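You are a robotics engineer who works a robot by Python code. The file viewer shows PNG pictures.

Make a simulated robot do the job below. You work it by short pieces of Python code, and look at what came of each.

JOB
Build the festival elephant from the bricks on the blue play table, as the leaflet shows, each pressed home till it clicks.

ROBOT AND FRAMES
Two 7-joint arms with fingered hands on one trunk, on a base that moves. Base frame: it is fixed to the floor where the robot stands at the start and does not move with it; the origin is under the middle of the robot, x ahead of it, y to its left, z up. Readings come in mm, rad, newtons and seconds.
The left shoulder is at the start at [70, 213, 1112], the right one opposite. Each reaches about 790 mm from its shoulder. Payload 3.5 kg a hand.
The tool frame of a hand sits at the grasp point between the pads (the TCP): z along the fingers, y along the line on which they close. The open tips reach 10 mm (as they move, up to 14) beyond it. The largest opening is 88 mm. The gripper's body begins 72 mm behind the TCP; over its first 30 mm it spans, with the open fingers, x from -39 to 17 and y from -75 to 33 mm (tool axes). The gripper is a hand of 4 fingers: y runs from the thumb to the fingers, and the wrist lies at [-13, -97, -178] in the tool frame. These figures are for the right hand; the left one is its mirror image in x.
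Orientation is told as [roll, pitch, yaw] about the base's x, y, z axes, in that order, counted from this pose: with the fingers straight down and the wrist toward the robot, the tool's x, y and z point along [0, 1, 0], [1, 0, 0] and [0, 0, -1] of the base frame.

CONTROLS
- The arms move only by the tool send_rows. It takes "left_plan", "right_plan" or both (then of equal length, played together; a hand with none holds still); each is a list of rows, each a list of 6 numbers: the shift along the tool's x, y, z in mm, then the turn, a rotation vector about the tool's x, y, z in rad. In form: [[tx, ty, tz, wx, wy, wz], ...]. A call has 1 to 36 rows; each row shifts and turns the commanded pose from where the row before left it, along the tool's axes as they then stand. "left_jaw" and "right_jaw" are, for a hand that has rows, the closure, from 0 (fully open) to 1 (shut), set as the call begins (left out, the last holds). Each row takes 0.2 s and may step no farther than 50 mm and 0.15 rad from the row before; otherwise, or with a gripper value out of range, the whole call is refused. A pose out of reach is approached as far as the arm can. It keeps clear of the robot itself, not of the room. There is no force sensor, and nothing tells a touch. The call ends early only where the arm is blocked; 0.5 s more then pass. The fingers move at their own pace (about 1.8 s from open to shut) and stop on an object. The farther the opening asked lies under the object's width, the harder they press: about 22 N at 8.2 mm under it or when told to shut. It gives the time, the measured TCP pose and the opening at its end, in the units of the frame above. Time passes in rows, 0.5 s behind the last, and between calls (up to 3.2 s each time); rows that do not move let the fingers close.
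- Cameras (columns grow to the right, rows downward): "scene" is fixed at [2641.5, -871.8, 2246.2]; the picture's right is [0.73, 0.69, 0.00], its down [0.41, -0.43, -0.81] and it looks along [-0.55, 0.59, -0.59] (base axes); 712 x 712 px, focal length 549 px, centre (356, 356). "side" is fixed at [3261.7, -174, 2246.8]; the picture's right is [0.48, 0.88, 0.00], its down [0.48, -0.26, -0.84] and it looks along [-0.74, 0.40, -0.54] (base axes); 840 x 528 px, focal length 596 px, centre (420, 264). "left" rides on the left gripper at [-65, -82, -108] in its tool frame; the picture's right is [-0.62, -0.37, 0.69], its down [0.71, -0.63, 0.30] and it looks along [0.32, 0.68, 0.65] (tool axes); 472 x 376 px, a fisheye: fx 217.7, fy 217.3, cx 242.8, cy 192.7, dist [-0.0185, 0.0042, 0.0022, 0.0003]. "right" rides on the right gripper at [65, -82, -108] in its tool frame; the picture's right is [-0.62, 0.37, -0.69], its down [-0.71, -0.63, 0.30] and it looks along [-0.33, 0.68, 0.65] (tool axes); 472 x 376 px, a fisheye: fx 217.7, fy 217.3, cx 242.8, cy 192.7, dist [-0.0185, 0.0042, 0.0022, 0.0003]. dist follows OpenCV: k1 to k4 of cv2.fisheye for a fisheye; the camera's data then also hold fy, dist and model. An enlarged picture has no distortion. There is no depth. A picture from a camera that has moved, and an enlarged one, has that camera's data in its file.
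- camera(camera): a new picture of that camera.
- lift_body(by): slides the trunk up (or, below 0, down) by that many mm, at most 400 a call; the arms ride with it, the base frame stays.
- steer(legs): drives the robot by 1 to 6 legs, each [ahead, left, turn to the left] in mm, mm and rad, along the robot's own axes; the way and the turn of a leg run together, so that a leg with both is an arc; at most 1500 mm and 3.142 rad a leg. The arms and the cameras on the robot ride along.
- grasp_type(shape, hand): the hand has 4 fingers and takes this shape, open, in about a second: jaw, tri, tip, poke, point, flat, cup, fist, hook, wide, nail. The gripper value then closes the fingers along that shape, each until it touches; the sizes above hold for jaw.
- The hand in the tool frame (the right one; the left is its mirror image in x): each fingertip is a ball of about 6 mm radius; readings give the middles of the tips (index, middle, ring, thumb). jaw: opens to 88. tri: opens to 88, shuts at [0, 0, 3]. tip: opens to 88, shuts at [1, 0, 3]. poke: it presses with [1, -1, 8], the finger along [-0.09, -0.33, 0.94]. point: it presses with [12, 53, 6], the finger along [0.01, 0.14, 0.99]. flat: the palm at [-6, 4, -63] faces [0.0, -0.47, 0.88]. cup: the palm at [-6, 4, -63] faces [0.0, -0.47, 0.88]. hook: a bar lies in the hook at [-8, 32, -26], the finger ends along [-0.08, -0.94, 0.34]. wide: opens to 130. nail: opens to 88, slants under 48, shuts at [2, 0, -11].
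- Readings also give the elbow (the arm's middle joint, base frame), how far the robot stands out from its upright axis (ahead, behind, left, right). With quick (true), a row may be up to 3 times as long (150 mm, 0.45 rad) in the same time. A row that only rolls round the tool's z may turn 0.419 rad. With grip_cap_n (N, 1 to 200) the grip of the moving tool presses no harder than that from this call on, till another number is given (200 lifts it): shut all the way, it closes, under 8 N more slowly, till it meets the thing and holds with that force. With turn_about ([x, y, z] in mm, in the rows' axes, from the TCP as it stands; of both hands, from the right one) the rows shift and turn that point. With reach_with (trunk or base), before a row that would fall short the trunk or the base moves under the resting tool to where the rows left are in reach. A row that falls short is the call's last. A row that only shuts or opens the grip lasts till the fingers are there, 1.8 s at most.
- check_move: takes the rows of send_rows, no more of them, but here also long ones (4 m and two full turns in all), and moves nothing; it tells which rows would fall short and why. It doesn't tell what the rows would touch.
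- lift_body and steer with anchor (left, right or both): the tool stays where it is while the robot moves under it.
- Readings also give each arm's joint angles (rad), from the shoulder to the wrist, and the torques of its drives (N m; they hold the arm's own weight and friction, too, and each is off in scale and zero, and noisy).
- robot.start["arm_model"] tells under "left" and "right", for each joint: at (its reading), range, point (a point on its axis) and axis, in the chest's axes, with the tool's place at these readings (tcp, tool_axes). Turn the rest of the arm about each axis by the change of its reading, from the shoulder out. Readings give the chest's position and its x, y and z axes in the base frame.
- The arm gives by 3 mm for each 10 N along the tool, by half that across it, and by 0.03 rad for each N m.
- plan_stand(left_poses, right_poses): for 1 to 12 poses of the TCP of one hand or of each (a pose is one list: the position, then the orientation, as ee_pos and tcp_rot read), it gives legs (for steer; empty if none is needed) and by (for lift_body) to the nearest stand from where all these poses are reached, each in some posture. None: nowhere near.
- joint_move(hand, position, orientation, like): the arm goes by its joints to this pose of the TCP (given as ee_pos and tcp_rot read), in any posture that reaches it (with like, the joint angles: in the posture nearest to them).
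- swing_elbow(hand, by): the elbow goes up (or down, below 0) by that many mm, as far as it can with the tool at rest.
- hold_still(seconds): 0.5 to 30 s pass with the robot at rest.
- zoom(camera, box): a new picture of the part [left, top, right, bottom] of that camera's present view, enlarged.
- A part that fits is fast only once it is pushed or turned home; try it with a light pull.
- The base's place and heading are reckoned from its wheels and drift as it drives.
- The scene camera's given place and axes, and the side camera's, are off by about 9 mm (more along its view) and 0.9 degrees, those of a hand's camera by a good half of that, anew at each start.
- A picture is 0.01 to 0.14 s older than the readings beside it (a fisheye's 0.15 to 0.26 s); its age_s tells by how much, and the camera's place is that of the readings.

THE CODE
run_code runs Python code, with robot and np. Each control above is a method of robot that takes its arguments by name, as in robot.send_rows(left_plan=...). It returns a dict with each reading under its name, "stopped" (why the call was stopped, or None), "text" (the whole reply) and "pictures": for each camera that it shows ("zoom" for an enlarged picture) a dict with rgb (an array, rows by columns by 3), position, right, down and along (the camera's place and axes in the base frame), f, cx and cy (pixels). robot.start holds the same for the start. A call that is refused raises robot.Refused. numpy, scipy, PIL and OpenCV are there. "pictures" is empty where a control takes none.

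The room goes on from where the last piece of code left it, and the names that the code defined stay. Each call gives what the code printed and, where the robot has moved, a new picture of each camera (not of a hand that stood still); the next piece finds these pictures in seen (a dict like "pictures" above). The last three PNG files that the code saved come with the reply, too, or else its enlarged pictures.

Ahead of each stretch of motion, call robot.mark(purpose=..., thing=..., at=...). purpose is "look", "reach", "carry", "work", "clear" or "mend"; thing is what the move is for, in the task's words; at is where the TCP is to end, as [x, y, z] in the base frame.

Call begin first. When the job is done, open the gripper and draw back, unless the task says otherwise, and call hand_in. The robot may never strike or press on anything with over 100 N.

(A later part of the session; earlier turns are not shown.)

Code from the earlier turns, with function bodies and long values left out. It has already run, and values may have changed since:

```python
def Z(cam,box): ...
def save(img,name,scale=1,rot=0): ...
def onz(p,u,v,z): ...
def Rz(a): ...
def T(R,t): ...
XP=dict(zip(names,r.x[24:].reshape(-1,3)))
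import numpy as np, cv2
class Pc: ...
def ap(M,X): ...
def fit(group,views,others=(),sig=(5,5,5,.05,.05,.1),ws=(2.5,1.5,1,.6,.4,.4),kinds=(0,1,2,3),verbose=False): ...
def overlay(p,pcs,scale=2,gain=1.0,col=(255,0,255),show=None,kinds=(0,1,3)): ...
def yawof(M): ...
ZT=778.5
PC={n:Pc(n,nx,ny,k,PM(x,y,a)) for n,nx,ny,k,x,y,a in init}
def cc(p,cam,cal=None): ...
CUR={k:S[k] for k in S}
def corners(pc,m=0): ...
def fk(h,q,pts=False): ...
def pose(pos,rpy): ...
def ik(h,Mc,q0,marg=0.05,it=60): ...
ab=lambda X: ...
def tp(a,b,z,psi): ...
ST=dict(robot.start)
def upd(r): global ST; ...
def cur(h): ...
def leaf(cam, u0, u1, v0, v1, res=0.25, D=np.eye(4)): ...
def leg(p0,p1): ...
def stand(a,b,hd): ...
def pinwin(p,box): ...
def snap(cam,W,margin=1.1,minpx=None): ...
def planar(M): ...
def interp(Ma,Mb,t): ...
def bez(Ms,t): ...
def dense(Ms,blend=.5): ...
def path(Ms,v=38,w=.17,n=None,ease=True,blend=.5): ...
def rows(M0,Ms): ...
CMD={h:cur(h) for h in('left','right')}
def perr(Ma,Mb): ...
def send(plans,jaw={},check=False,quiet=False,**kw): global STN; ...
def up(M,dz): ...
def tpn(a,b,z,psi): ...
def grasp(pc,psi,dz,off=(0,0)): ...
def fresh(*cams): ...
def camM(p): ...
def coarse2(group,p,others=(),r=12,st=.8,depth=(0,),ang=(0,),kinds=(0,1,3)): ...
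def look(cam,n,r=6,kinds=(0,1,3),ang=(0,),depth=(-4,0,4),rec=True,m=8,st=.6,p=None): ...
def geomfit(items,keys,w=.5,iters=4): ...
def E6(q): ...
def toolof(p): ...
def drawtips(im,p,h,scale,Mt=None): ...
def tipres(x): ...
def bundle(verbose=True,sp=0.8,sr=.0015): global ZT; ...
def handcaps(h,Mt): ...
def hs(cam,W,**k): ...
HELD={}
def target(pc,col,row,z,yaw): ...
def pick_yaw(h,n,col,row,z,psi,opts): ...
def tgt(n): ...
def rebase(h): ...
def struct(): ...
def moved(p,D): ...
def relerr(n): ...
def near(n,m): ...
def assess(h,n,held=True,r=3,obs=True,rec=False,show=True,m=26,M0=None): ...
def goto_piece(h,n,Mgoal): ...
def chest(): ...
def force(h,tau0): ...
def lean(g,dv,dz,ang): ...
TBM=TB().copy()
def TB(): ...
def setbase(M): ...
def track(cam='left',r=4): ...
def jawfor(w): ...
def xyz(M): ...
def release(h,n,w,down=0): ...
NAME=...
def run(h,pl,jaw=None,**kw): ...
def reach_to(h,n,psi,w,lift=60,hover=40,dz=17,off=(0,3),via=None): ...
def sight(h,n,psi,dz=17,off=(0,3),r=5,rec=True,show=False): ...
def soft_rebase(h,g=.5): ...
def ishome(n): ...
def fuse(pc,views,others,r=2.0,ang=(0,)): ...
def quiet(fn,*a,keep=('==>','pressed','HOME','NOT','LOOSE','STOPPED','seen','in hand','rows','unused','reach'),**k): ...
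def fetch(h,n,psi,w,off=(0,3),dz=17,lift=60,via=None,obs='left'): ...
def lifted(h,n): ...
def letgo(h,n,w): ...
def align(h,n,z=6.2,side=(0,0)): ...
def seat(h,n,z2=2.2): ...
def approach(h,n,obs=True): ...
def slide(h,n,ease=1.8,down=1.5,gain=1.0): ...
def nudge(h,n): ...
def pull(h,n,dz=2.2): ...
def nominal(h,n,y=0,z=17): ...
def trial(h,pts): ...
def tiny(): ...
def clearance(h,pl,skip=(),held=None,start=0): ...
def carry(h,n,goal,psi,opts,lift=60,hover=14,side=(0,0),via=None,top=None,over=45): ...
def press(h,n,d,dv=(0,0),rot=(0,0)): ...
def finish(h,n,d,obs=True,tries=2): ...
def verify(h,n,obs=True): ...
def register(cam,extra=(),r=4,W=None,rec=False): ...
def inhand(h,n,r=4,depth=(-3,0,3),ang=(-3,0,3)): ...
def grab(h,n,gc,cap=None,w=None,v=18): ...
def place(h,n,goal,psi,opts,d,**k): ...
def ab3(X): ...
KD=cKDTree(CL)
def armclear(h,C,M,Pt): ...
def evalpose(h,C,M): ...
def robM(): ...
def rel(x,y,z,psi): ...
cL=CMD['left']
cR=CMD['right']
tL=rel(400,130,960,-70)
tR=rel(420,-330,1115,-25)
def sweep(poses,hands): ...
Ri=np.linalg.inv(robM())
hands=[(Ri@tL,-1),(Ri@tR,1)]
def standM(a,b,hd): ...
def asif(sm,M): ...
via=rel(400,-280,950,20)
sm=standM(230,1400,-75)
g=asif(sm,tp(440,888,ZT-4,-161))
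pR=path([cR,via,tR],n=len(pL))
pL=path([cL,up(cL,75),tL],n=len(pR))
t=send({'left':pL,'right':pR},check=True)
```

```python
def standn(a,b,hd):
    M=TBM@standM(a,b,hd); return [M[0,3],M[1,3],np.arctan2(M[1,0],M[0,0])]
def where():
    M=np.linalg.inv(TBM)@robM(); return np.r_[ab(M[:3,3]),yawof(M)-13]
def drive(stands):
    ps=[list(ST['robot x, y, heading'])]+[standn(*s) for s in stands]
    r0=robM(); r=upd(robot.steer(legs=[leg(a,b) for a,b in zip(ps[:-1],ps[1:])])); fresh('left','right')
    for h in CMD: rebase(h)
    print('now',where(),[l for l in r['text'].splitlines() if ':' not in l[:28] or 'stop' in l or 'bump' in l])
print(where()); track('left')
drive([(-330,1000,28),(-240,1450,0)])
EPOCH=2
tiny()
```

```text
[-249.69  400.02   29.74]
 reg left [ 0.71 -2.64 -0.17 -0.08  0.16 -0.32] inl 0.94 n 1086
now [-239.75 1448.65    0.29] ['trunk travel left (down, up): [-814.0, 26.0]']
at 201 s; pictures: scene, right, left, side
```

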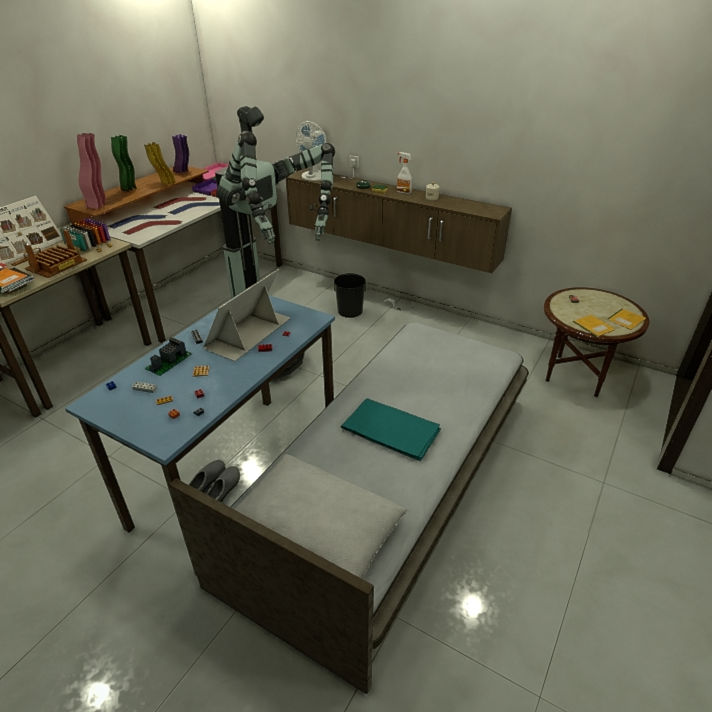

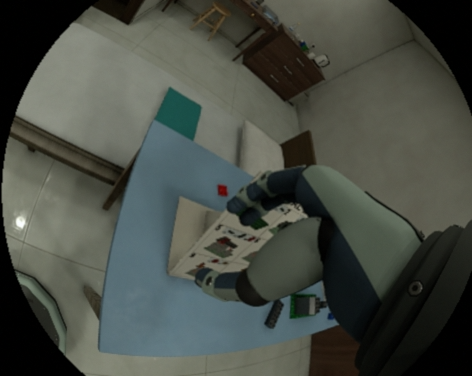

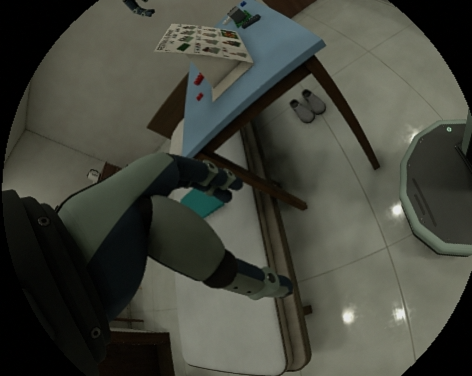

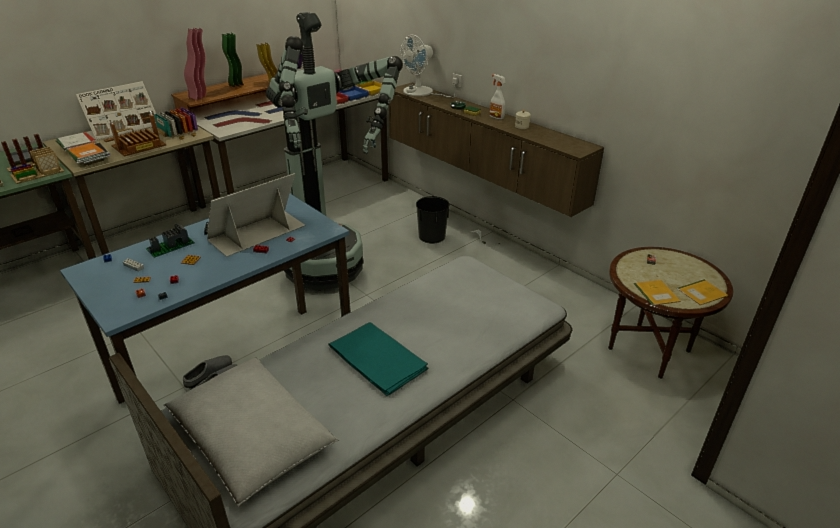

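```python
pR_=cc(CUR['right'],'right');pL_=cc(CUR['left'],'left')
def shiftmap(D):
    global TBM,KD
    TBM=D@TBM
    for pc in PC.values(): pc.M=D@pc.M
def rigid(A,B):
    A=np.array(A)[:,:2];B=np.array(B)[:,:2];a=A-A.mean(0);b=B-B.mean(0); th=np.arctan2((a[:,0]*b[:,1]-a[:,1]*b[:,0]).sum(),(a*b).sum())
    R=Rz(th); D=T(R,np.r_[B.mean(0)-R[:2,:2]@A.mean(0),0]); print('resid',np.linalg.norm(A@R[:2,:2].T+D[:2,3]-B,axis=1),'turn',np.degrees(th),'shift',B.mean(0)-A.mean(0)); return D
A=[ap(TBM,XP['tFL']),ap(TBM,XP['baseL']),PC['redpl'].M[:3,3],PC['L26'].M[:3,3],PC['red24'].M[:3,3]]
B=[onz(pR_,152,121,ZT),onz(pR_,179,196,ZT+2),onz(pR_,222.5,190,ZT+7),onz(pR_,274,314,ZT+15),onz(pL_,199,78.5,ZT+12)]
shiftmap(rigid(A,B)); print(where())
abn=lambda X:ab3(ap(np.linalg.inv(TBM),X))
print('bed foot',abn(onz(pL_,311,312,0)),abn(onz(pR_,31,151,0)))
print('legs',abn(onz(pL_,378,168,0)),abn(onz(pL_,304,209,0)))
for z in(200,250,300):
    print(z,[abn(onz(pL_,*uv,z))[:2] for uv in[(310,360),(300,290),(280,225),(255,130)]],[abn(onz(pR_,*uv,z))[:2] for uv in[(10,136),(60,162),(110,184)]])
print('table corners',abn(onz(pR_,98,350,ZT)),abn(onz(pR_,152,121,ZT)))
save(cc(Z('left',[230,230,350,376]),'left')['rgb'],'a.png',1.2)
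```

```text
resid [ 8.86  2.81  0.97  9.2  10.82] turn 0.8942664560733112 shift [3.14 4.09]
[-234.84 1454.94   -0.6 ]
bed foot [ 635.67 1688.09   -1.87] [ 630.01 1673.33   -1.87]
legs [  40.63 1122.96   -1.87] [ 522.21 1117.6    -1.87]
200 [array([ 580.06, 1903.07]), array([ 561.63, 1568.76]), array([ 587.35, 1232.82]), array([585.56, 528.73])] [array([ 567.92, 1752.07]), array([ 567.07, 1428.44]), array([ 573.02, 1143.1 ])]
250 [array([ 551.18, 1887.87]), array([ 533.82, 1572.85]), array([ 558.05, 1256.31]), array([556.36, 592.87])] [array([ 547.31, 1725.9 ]), array([ 546.51, 1418.01]), array([ 552.17, 1146.56])]
300 [array([ 522.3 , 1872.67]), array([ 506.  , 1576.95]), array([ 528.75, 1279.8 ]), array([527.16, 657.  ])] [array([ 526.71, 1699.72]), array([ 525.94, 1407.58]), array([ 531.32, 1150.02])]
table corners [  -8.53 1142.73  778.48] [ 542.02 1146.26  778.48]
at 201 s; pictures: a.png
```

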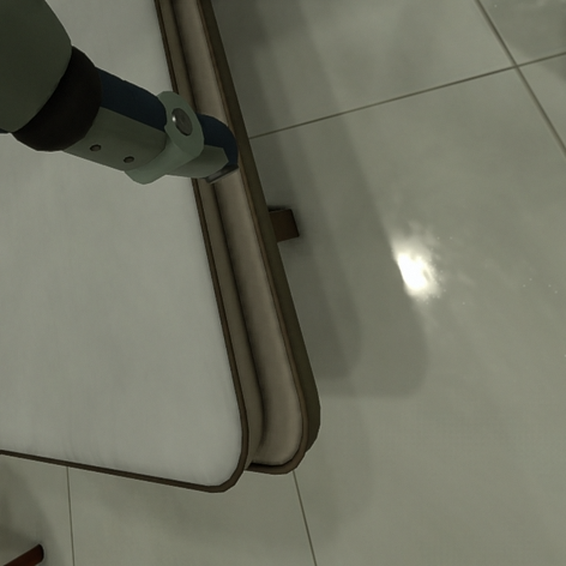

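```python
drive([(235,1403,-75)]); EPOCH=3
for cam in('left','right'):
    for n in('redpl','red24'):
        try:
            pc=PC[n]; p=hs(cam,corners(pc,30)); t=Pc(n,pc.nx,pc.ny,pc.kind,pc.M.copy()); coarse2(t,p,r=22,st=.8,depth=(-15,0,15),ang=(-3,0,3))
            f=fit(t,[p],sig=(10,10,10,.03,.03,.1),ws=(2,1.5,1,.7,.5,.4),kinds=(0,1,3)); print(cam,n,perr(t.M,pc.M),f['inl'],f['n'])
            if cam=='left': save(overlay(p,[t],1.2,1.5),n+'.png')
        except Exception as e: print(cam,n,e)
```

```text
now [ 244.56 1409.9   -71.99] ['trunk travel left (down, up): [-814.0, 26.0]']
left redpl [14.96 -1.13 -1.61 -0.12 -0.13 -0.14] 0.8666666666666667 120
left red24 [-19.32  -3.97 -24.41   0.04  -0.04  -3.82] 0.4166666666666667 12
right redpl [-22.81 -21.07   1.84  -0.07   0.09   2.56] 0.5303030303030303 66
right red24 [ -1.9  -22.49  -9.65   0.26  -0.4    0.14] 0.5703125 128
at 205 s; pictures: scene, right, left, side, redpl.png, red24.png
```

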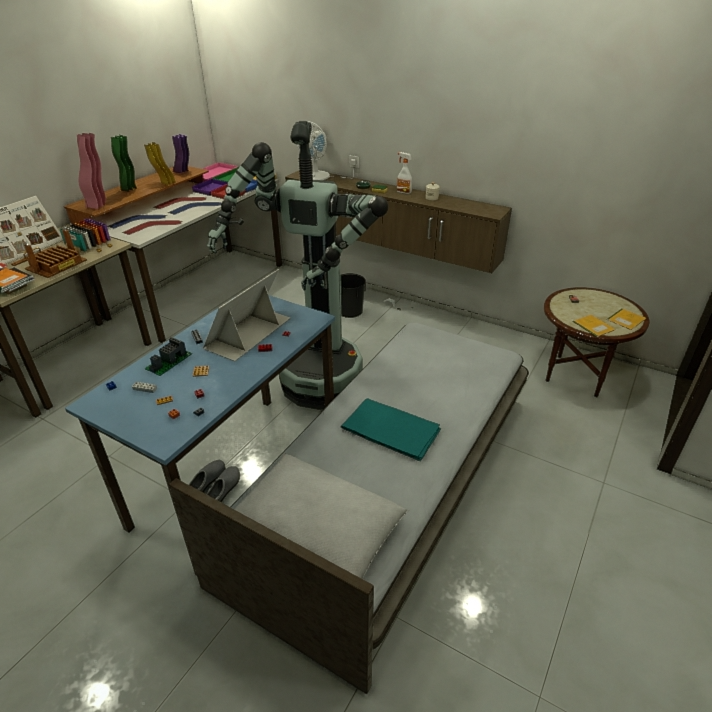

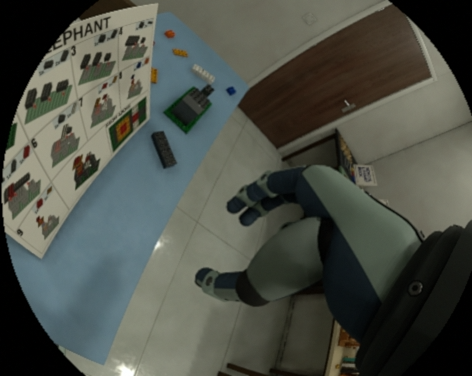

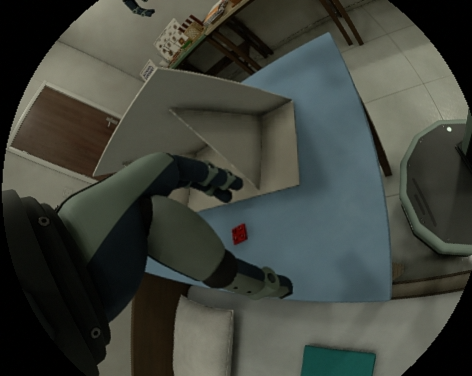

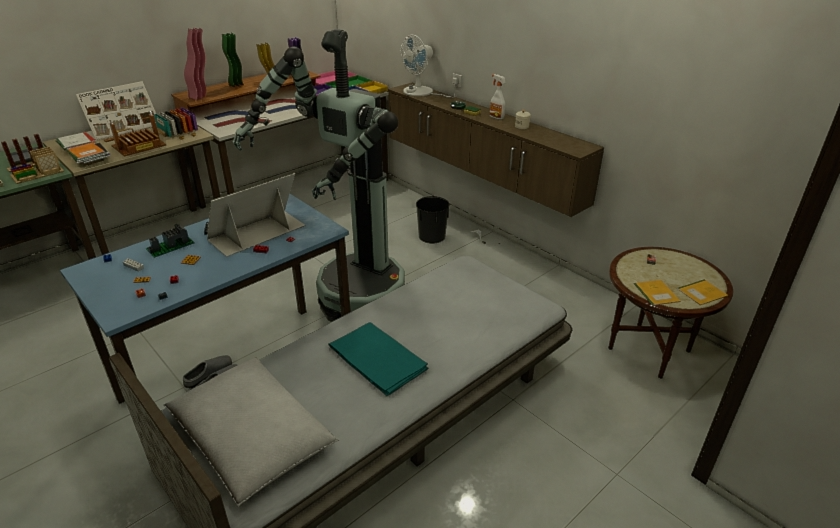

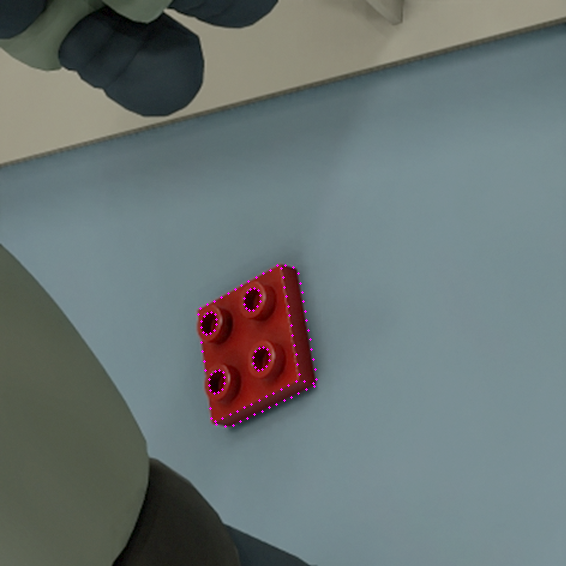

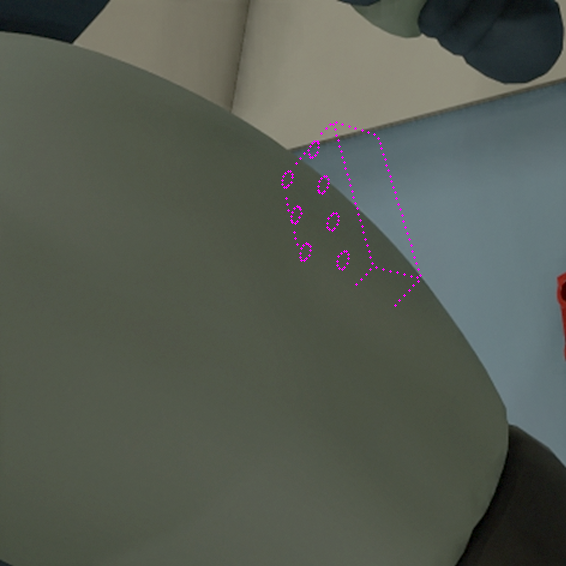

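```python
def locate(cam,n,r=22,ang=(-3,0,3)):
    pc=PC[n]; p=hs(cam,corners(pc,r+6)); t=Pc(n,pc.nx,pc.ny,pc.kind,pc.M.copy()); coarse2(t,p,r=r,st=.8,depth=(-r*.7,0,r*.7),ang=ang)
    f=fit(t,[p],sig=(10,10,10,.02,.02,.1),ws=(2,1.5,1,.7,.5,.4),kinds=(0,1,3)); print(cam,n,perr(t.M,pc.M),round(f['inl'],2),f['n']); return t.M
Mr_=locate('left','redpl'); Ml_=locate('right','L26',r=26)
shiftmap(rigid([PC['redpl'].M[:3,3],PC['L26'].M[:3,3]],[Mr_[:3,3],Ml_[:3,3]])); PC['redpl'].M=planar(Mr_); print(where())
def leafclear(h,pl):
    sx=1 if h=='right' else -1; Ti=np.linalg.inv(TBM); out=[]; q=np.array(ST[h+'_joint angles']); C=chest()
    for M in pl:
        q,e=ik(h,np.linalg.inv(C)@M,q,marg=0.02); out.append(round(armclear(h,Ti@C,Ti@M,fk(h,q,True)[1])))
    return out
g=grasp(PC['redpl'],-161,9,(0,0)); c=CMD['left']; pl=path([c,up(g,85),up(g,24)]); print(leafclear('left',pl+[g]))
robot.mark(purpose='reach',thing=NAME['redpl'],at=xyz(g))
upd(robot.grasp_type(shape='tip',hand='left')); run('left',pl,jaw=jawfor(44)); print(ST['left_fingertips'])
gc=sight('left','redpl',-161,dz=9,off=(0,0),show=True,rec=False); print(perr(gc,CMD['left']))
```

```text
left redpl [14.96 -1.09 -1.57 -0.1  -0.12 -0.18] 0.87 119
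right L26 [22.13 -5.69 -2.28 -0.46 -0.13  1.51] 0.96 305
resid [0.59 0.59] turn 1.1447070576812055 shift [18.54 -3.39]
[ 240.29 1418.02  -73.14]
[113, 107, 100, 77, 59, 52, 54, 54, 53, 50]
left 9 rows; err [-0.21 -1.78 -0.1  -0.06 -0.24  0.24] w 43.9 q [ 1.39  0.09  0.65  0.74 -0.02 -0.73 -1.73] chest z 1251.3
[[-0.6, 27.5, 3.2], [8.2, -3.2, -38.7], [21.2, -6.7, -46.7], [-0.1, -29.2, 2.0]]
seen redpl [890.8  449.72 780.1   -0.1    0.3   31.46] inl 0.99 n 112
[ -2.5    1.46 -24.91   0.02   0.33  -0.3 ]
at 209 s; pictures: scene, left, side, s.png
```

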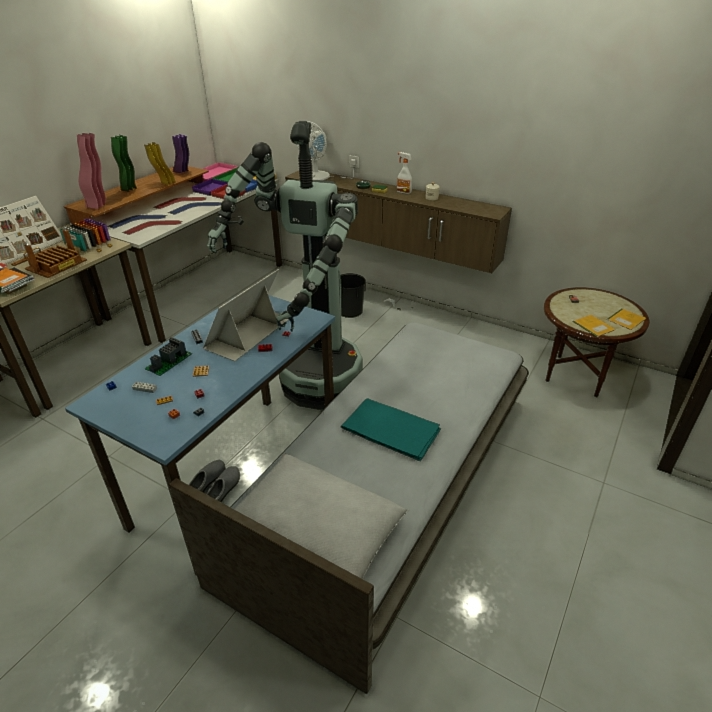

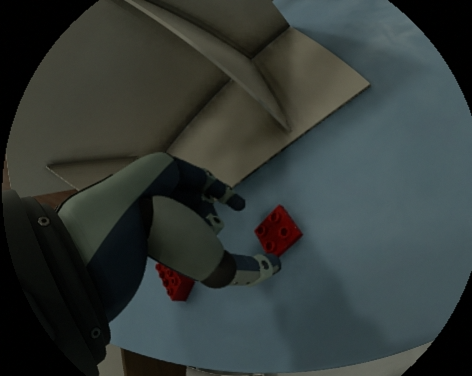

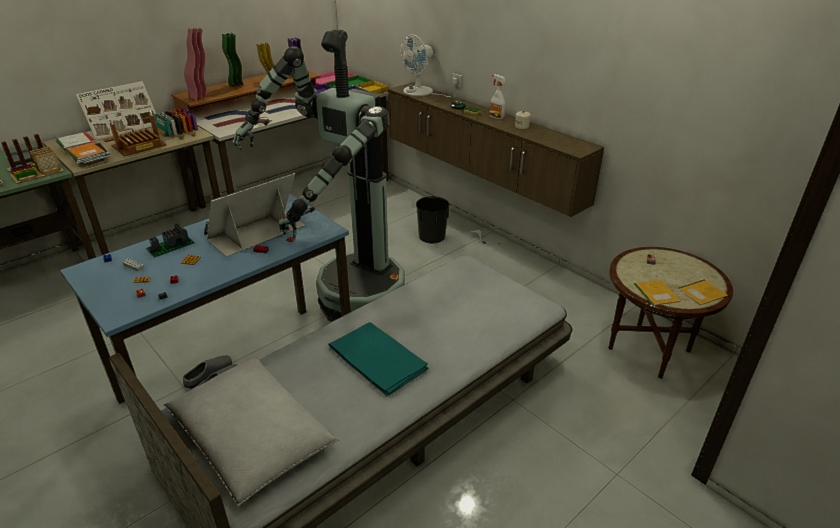

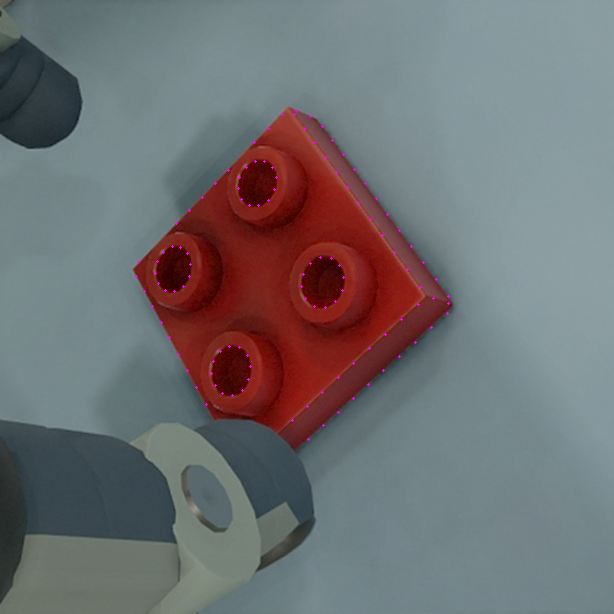

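```python
c=CMD['left']; run('left',path([c,up(gc,10),gc],v=10)); fresh('left')
HELD.pop(('left','redpl'),None); p=inhand('left','redpl'); print(ST['left_fingertips'])
p=hs('left',corners(PC['redpl'],16)); save(drawtips(overlay(p,[PC['redpl']],2,1.5),p,'left',2),'a.png')
```

```text
left 5 rows; err [-1.   -2.24  3.21 -0.24  0.14  0.02] w 43.6 q [ 1.28  0.04  0.65  0.57 -0.04 -0.8  -1.74] chest z 1250.3
in hand redpl [  1.1    0.89 -11.16  -0.4   -0.16  90.42] inl 0.9 n 104
[[-0.6, 27.5, 3.2], [8.2, -3.2, -38.7], [21.2, -6.7, -46.7], [-0.1, -29.2, 2.0]]
at 211 s; pictures: scene, left, side, a.png
```

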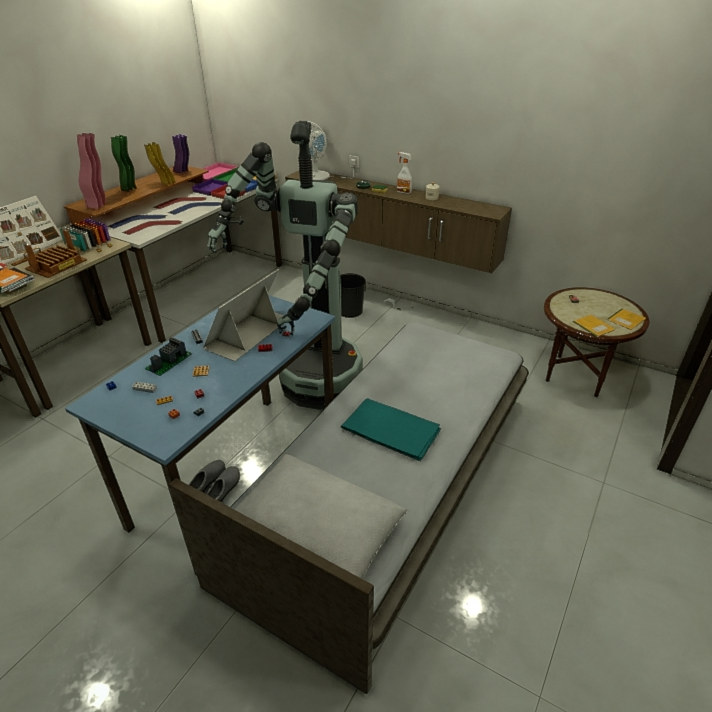

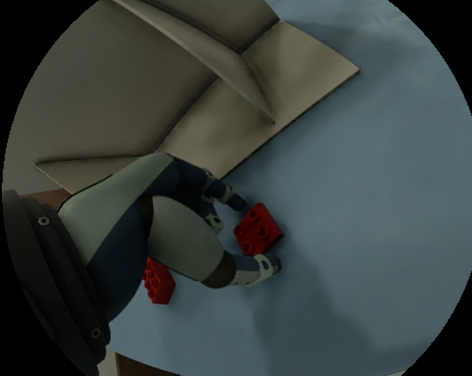

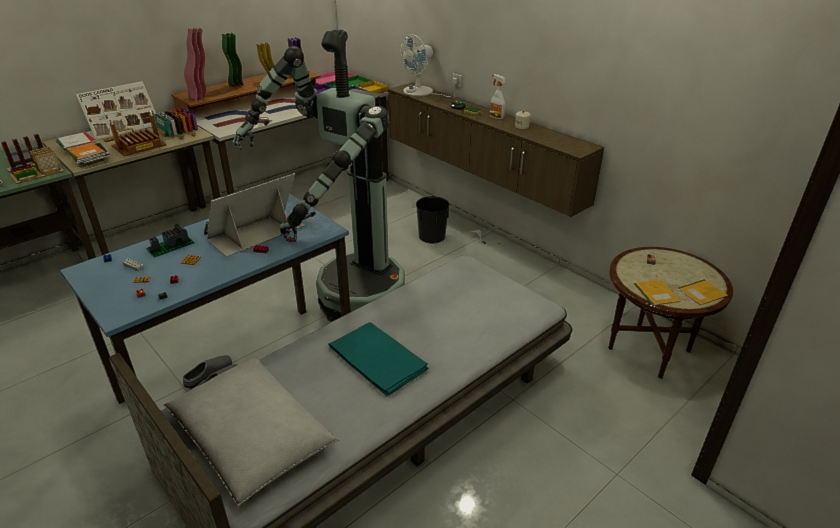

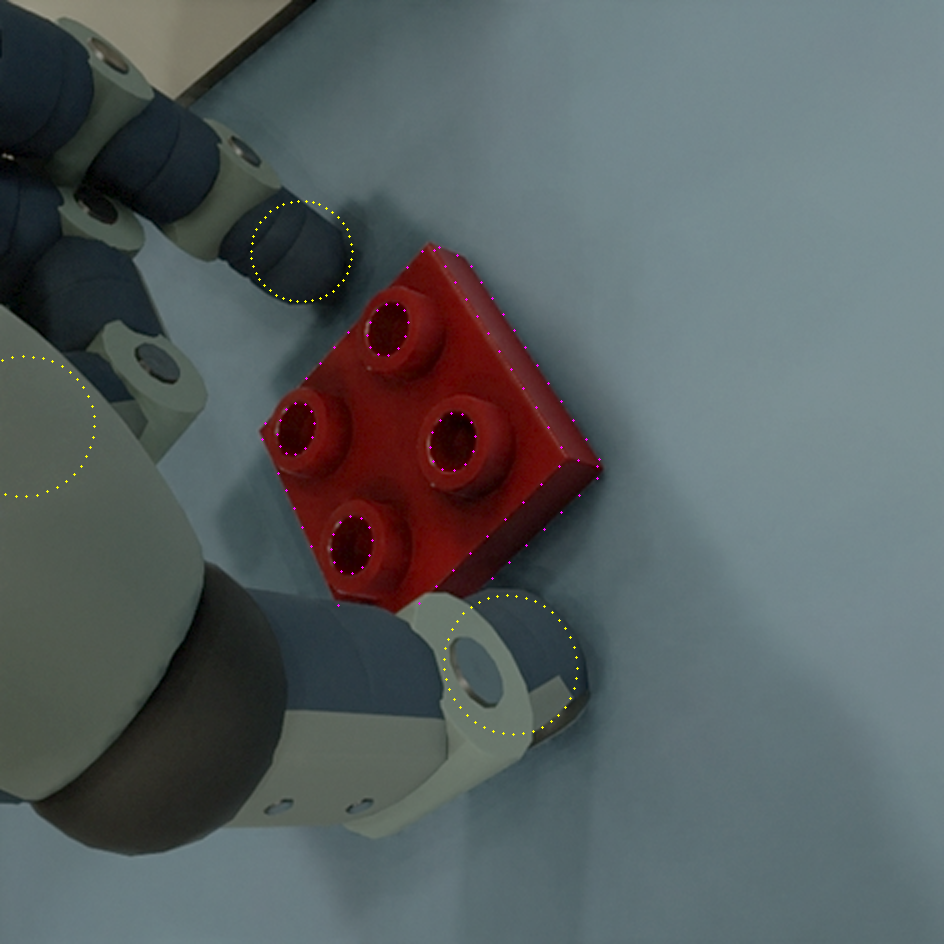

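```python
g=CMD['left']@T(np.eye(3),[1.3,-.6,2.4]); send({'left':[g]}); fresh('left'); HELD.pop(('left','redpl'),None); p=inhand('left','redpl')
send({'left':[g]},jaw={'left':jawfor(25)}); fresh('left'); p=inhand('left','redpl'); print(ST['left_fingertips'])
p=hs('left',corners(PC['redpl'],12)); save(drawtips(overlay(p,[PC['redpl']],1.6,1.5),p,'left',1.6),'a.png')
```

```text
left 1 rows; err [-1.78 -2.84  5.81 -0.03 -0.2  -0.04] w 44.9 q [ 1.26  0.02  0.65  0.51 -0.04 -0.83 -1.74] chest z 1250.3
in hand redpl [ -1.08   0.7  -11.47  -0.3    0.27  90.38] inl 0.86 n 105
left 1 rows; err [-0.78 -2.94  5.91 -0.03 -0.2   0.02] w 40.7 q [ 1.26  0.02  0.65  0.51 -0.04 -0.82 -1.74] chest z 1250.2
in hand redpl [ -1.29   0.56 -11.58  -0.37   0.23  90.31] inl 0.91 n 103
[[0.1, 26.4, 3.9], [8.2, -3.2, -38.7], [21.2, -6.7, -46.7], [-1.8, -28.2, 3.1]]
at 212 s; pictures: scene, left, side, a.png
```

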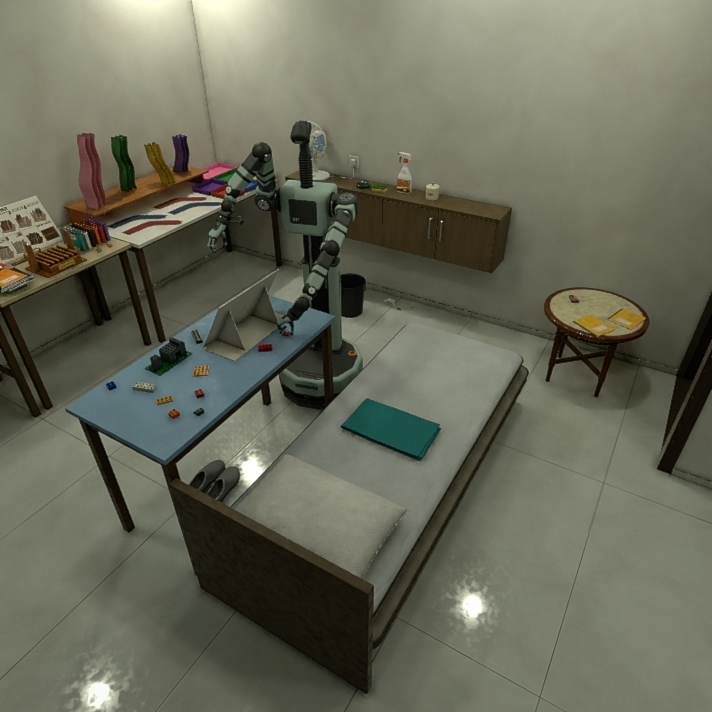

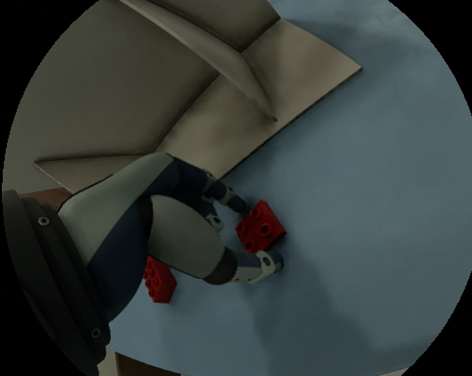

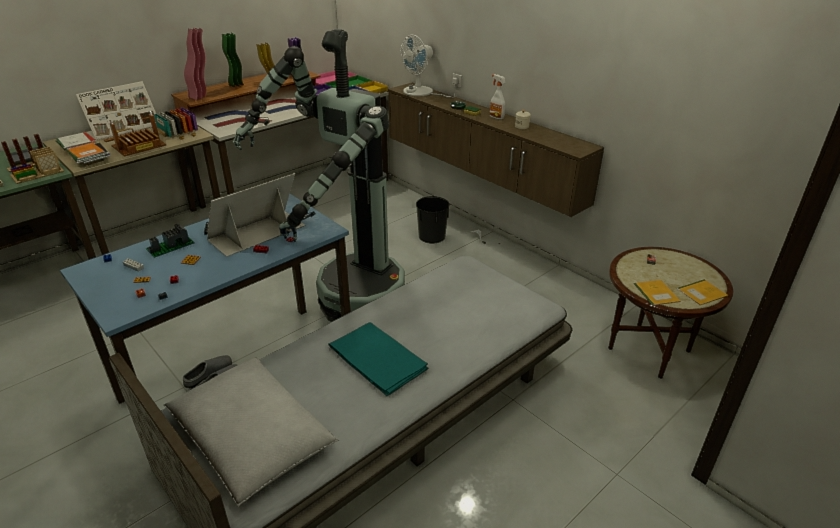

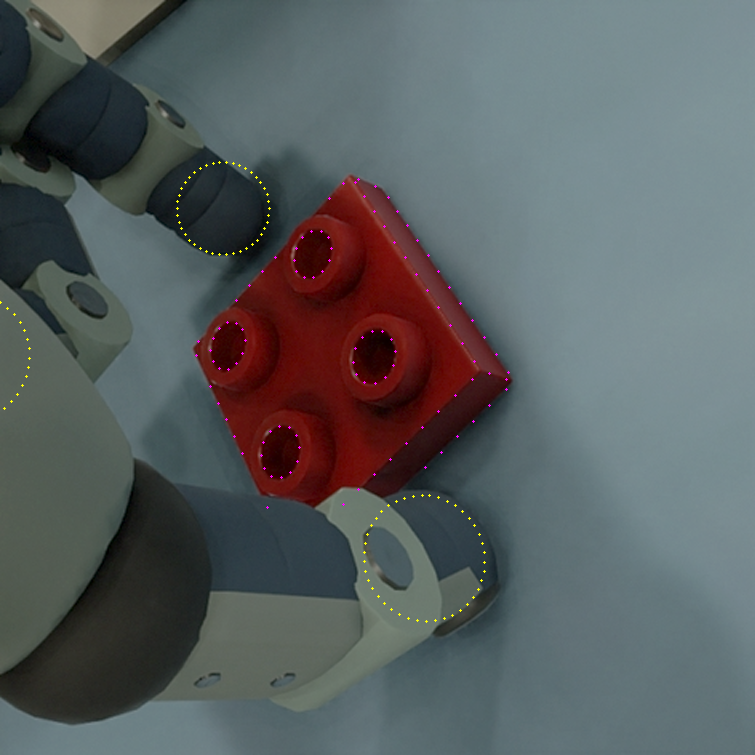

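```python
g=CMD['left']; send({'left':[up(g,2.2),up(g,3.4),up(g,4.2),up(g,4.2),up(g,4.2)]}); fresh('left'); p=inhand('left','redpl'); print(ST['left_fingertips'])
p=hs('left',corners(PC['redpl'],12)); save(drawtips(overlay(p,[PC['redpl']],1.6,1.5),p,'left',1.6),'a.png')
```

```text
left 5 rows; err [ 0.12 -2.54  4.51 -0.2  -0.04 -0.04] w 23.4 q [ 1.28  0.04  0.65  0.55 -0.04 -0.81 -1.74] chest z 1250.3
in hand redpl [ -2.17   0.68 -14.18  -0.05   0.21  89.02] inl 0.84 n 80
[[-0.4, 13.7, 2.5], [7.6, -2.9, -44.6], [20.7, -6.4, -51.4], [-0.4, -15.7, 1.5]]
at 213 s; pictures: scene, left, side, a.png
```

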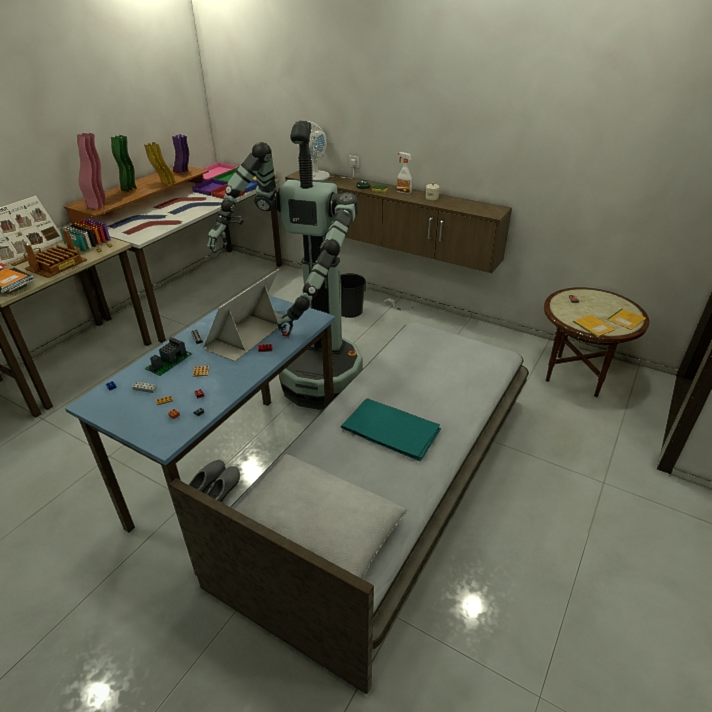

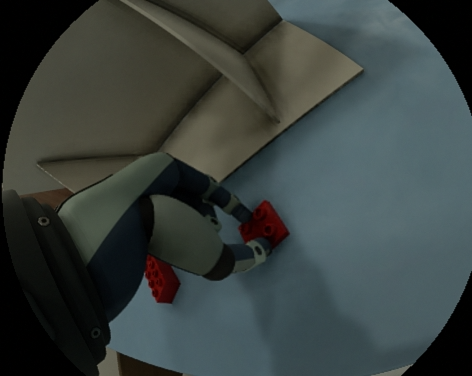

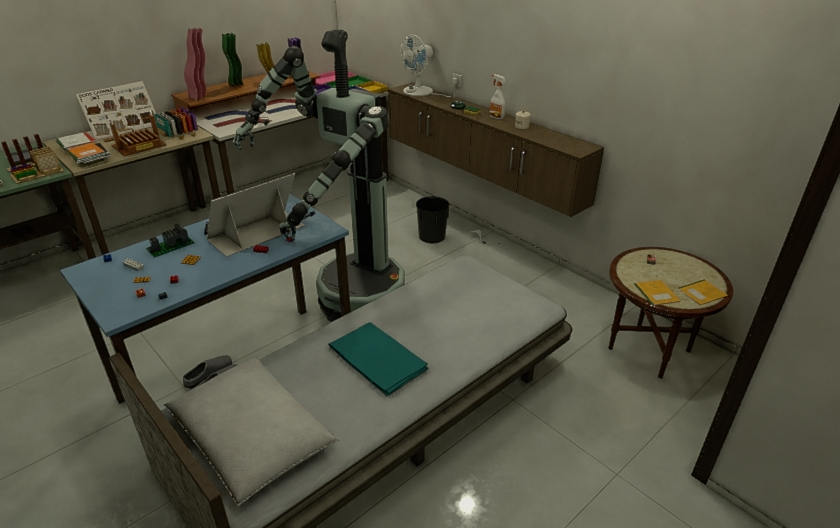

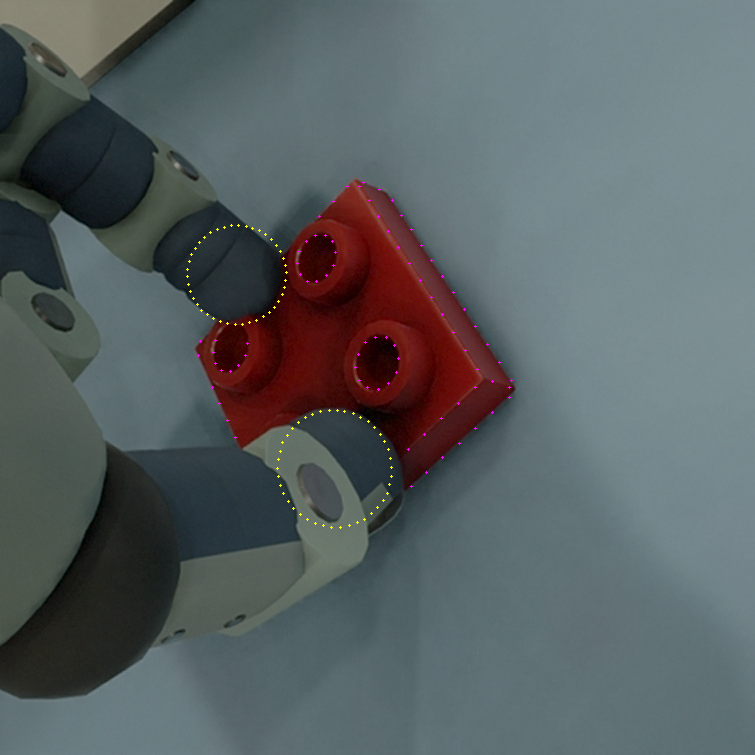

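```python
robot.mark(purpose='mend',thing=NAME['redpl'],at=xyz(up(cur('left'),-3)))
g=CMD['left']@T(np.eye(3),[-1.2,0,0]); send({'left':[up(g,3),up(g,3),up(g,2.2),up(g,1.6)]},jaw={'left':jawfor(41)}); fresh('left')
HELD.pop(('left','redpl'),None); p=inhand('left','redpl'); print(ST['left_fingertips'])
zt=HELD['left','redpl'][2,3]
p=hs('left',corners(PC['redpl'],14)); save(drawtips(overlay(p,[PC['redpl']],1.6,1.5),p,'left',1.6),'a.png')
```

```text
left 4 rows; err [ 0.55 -0.26 -1.59 -0.05  0.05 -0.04] w 40.7 q [ 1.29  0.05  0.65  0.58 -0.04 -0.79 -1.74] chest z 1250.3
in hand redpl [  0.51  -0.36 -12.33  -0.29   0.03  88.92] inl 0.92 n 103
[[-0.1, 26.2, 3.3], [6.3, -2.8, -40.4], [21.7, -5.7, -46.5], [-0.2, -26.7, 3.2]]
at 215 s; pictures: scene, left, side, a.png
```

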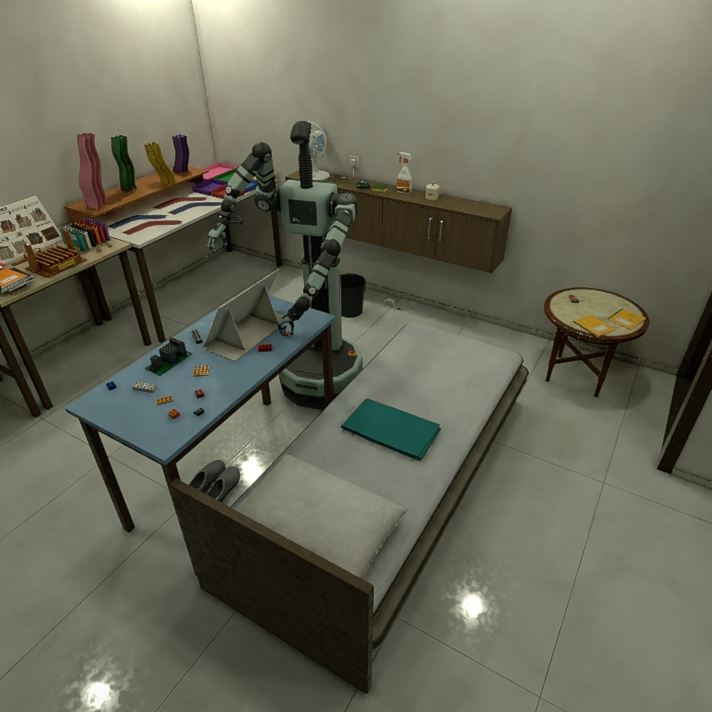

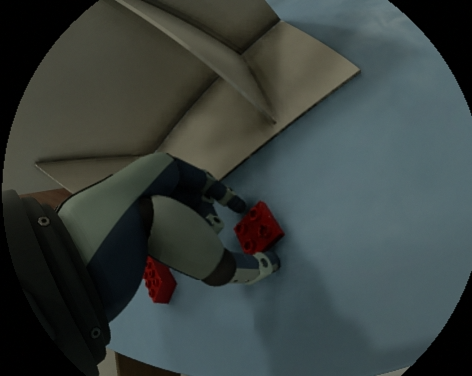

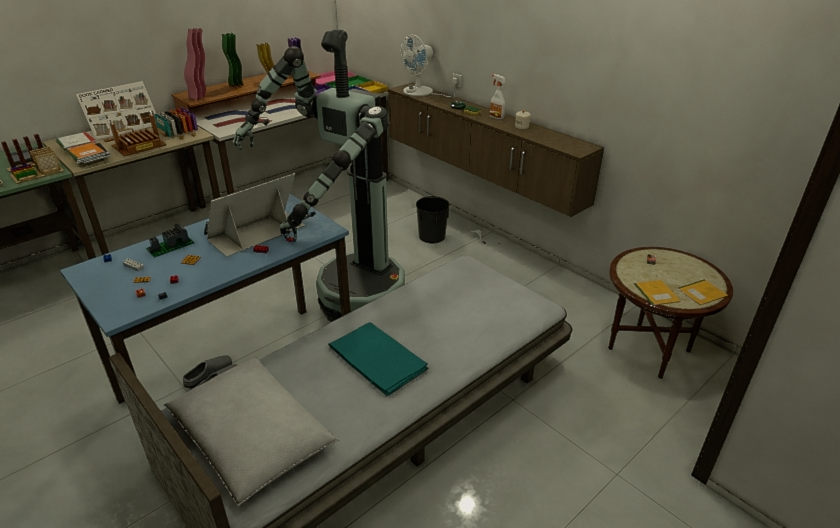

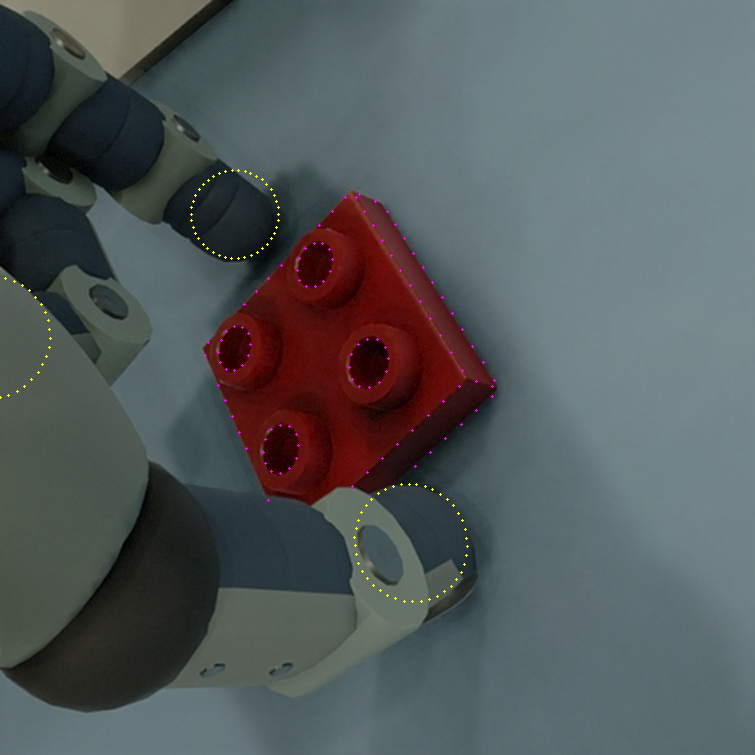

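```python
g=up(CMD['left'],-1.2); send({'left':[g]},quiet=True); fresh('left'); p=inhand('left','redpl')
send({'left':[g]},jaw={'left':1.0},grip_cap_n=4); fresh('left'); p=inhand('left','redpl'); print(ST['left_fingertips'])
p=hs('left',corners(PC['redpl'],12)); save(drawtips(overlay(p,[PC['redpl']],1.6,1.5),p,'left',1.6),'a.png')
```

```text
in hand redpl [  0.91  -0.87 -11.83  -0.58  -0.03  88.98] inl 0.88 n 103
left 1 rows; err [-1.35 -1.86  0.81 -0.08  0.1  -0.1 ] w 26.2 q [ 1.28  0.04  0.65  0.56 -0.04 -0.8  -1.74] chest z 1250.6
in hand redpl [  0.82   0.37 -12.12  -0.53  -0.11  89.56] inl 0.91 n 93
[[0.5, 18.9, 3.6], [6.3, -2.8, -40.4], [21.7, -5.7, -46.5], [1.1, -23.2, 2.9]]
at 216 s; pictures: scene, left, side, a.png
```

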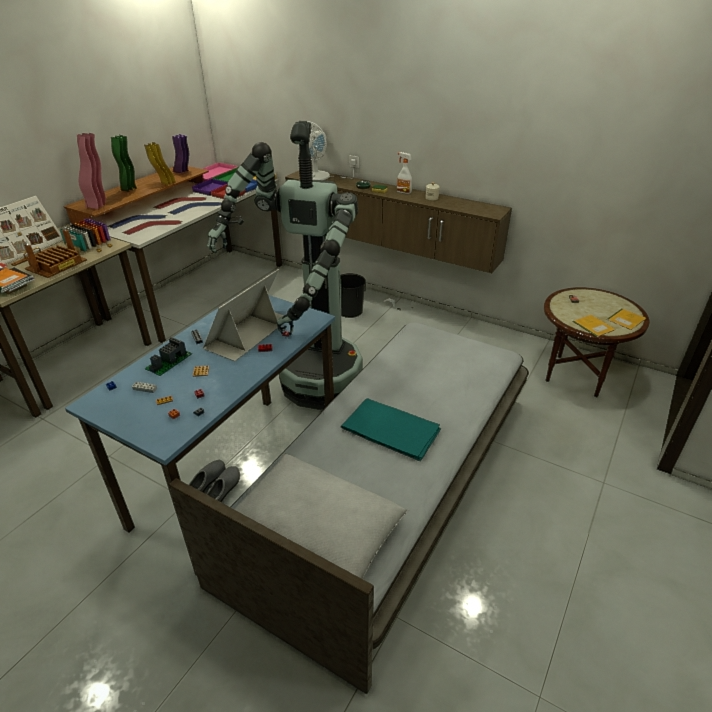

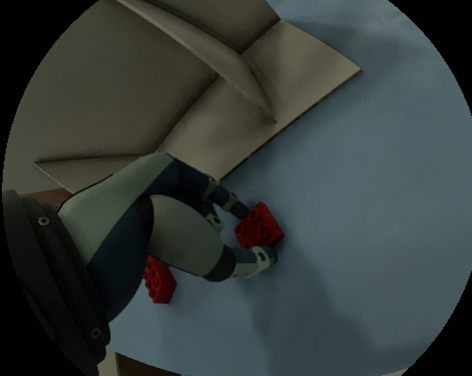

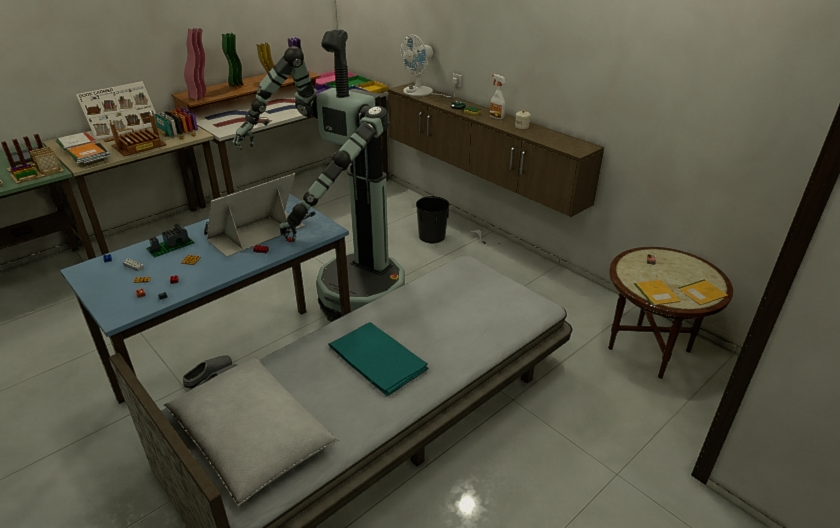

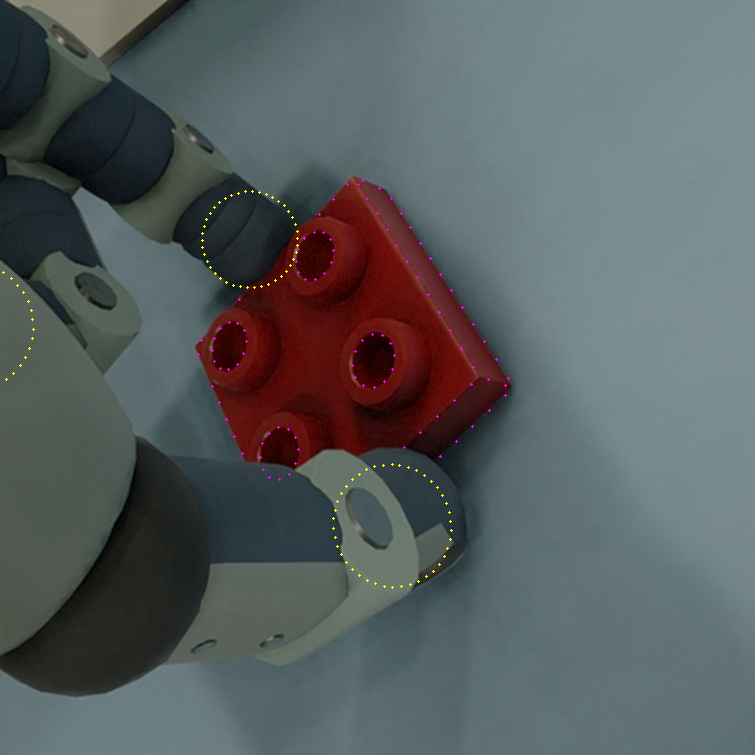

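```python
g=CMD['left']; robot.mark(purpose='carry',thing=NAME['redpl'],at=[657,-85,895])
send({'left':[g,g,up(g,3),up(g,8)]}); fresh('left'); M_=HELD['left','redpl'].copy(); p=inhand('left','redpl',r=6); print(ST['left_fingertips'])
p=hs('left',corners(PC['redpl'],12)); save(drawtips(overlay(p,[PC['redpl']],1.6,1.5),p,'left',1.6),'a.png')
```

```text
left 4 rows; err [-0.35  0.24  0.11 -0.01  0.08  0.08] w 18.9 q [ 1.32  0.07  0.65  0.64 -0.04 -0.77 -1.73] chest z 1251.0
in hand redpl [  0.45   0.65 -18.79  -0.55   0.35  90.71] inl 0.81 n 79
[[-1.7, 11.1, 2.2], [7.2, -3.4, -45.8], [21.0, -5.0, -52.4], [-1.5, -15.0, 1.8]]
at 218 s; pictures: scene, left, side, a.png
```

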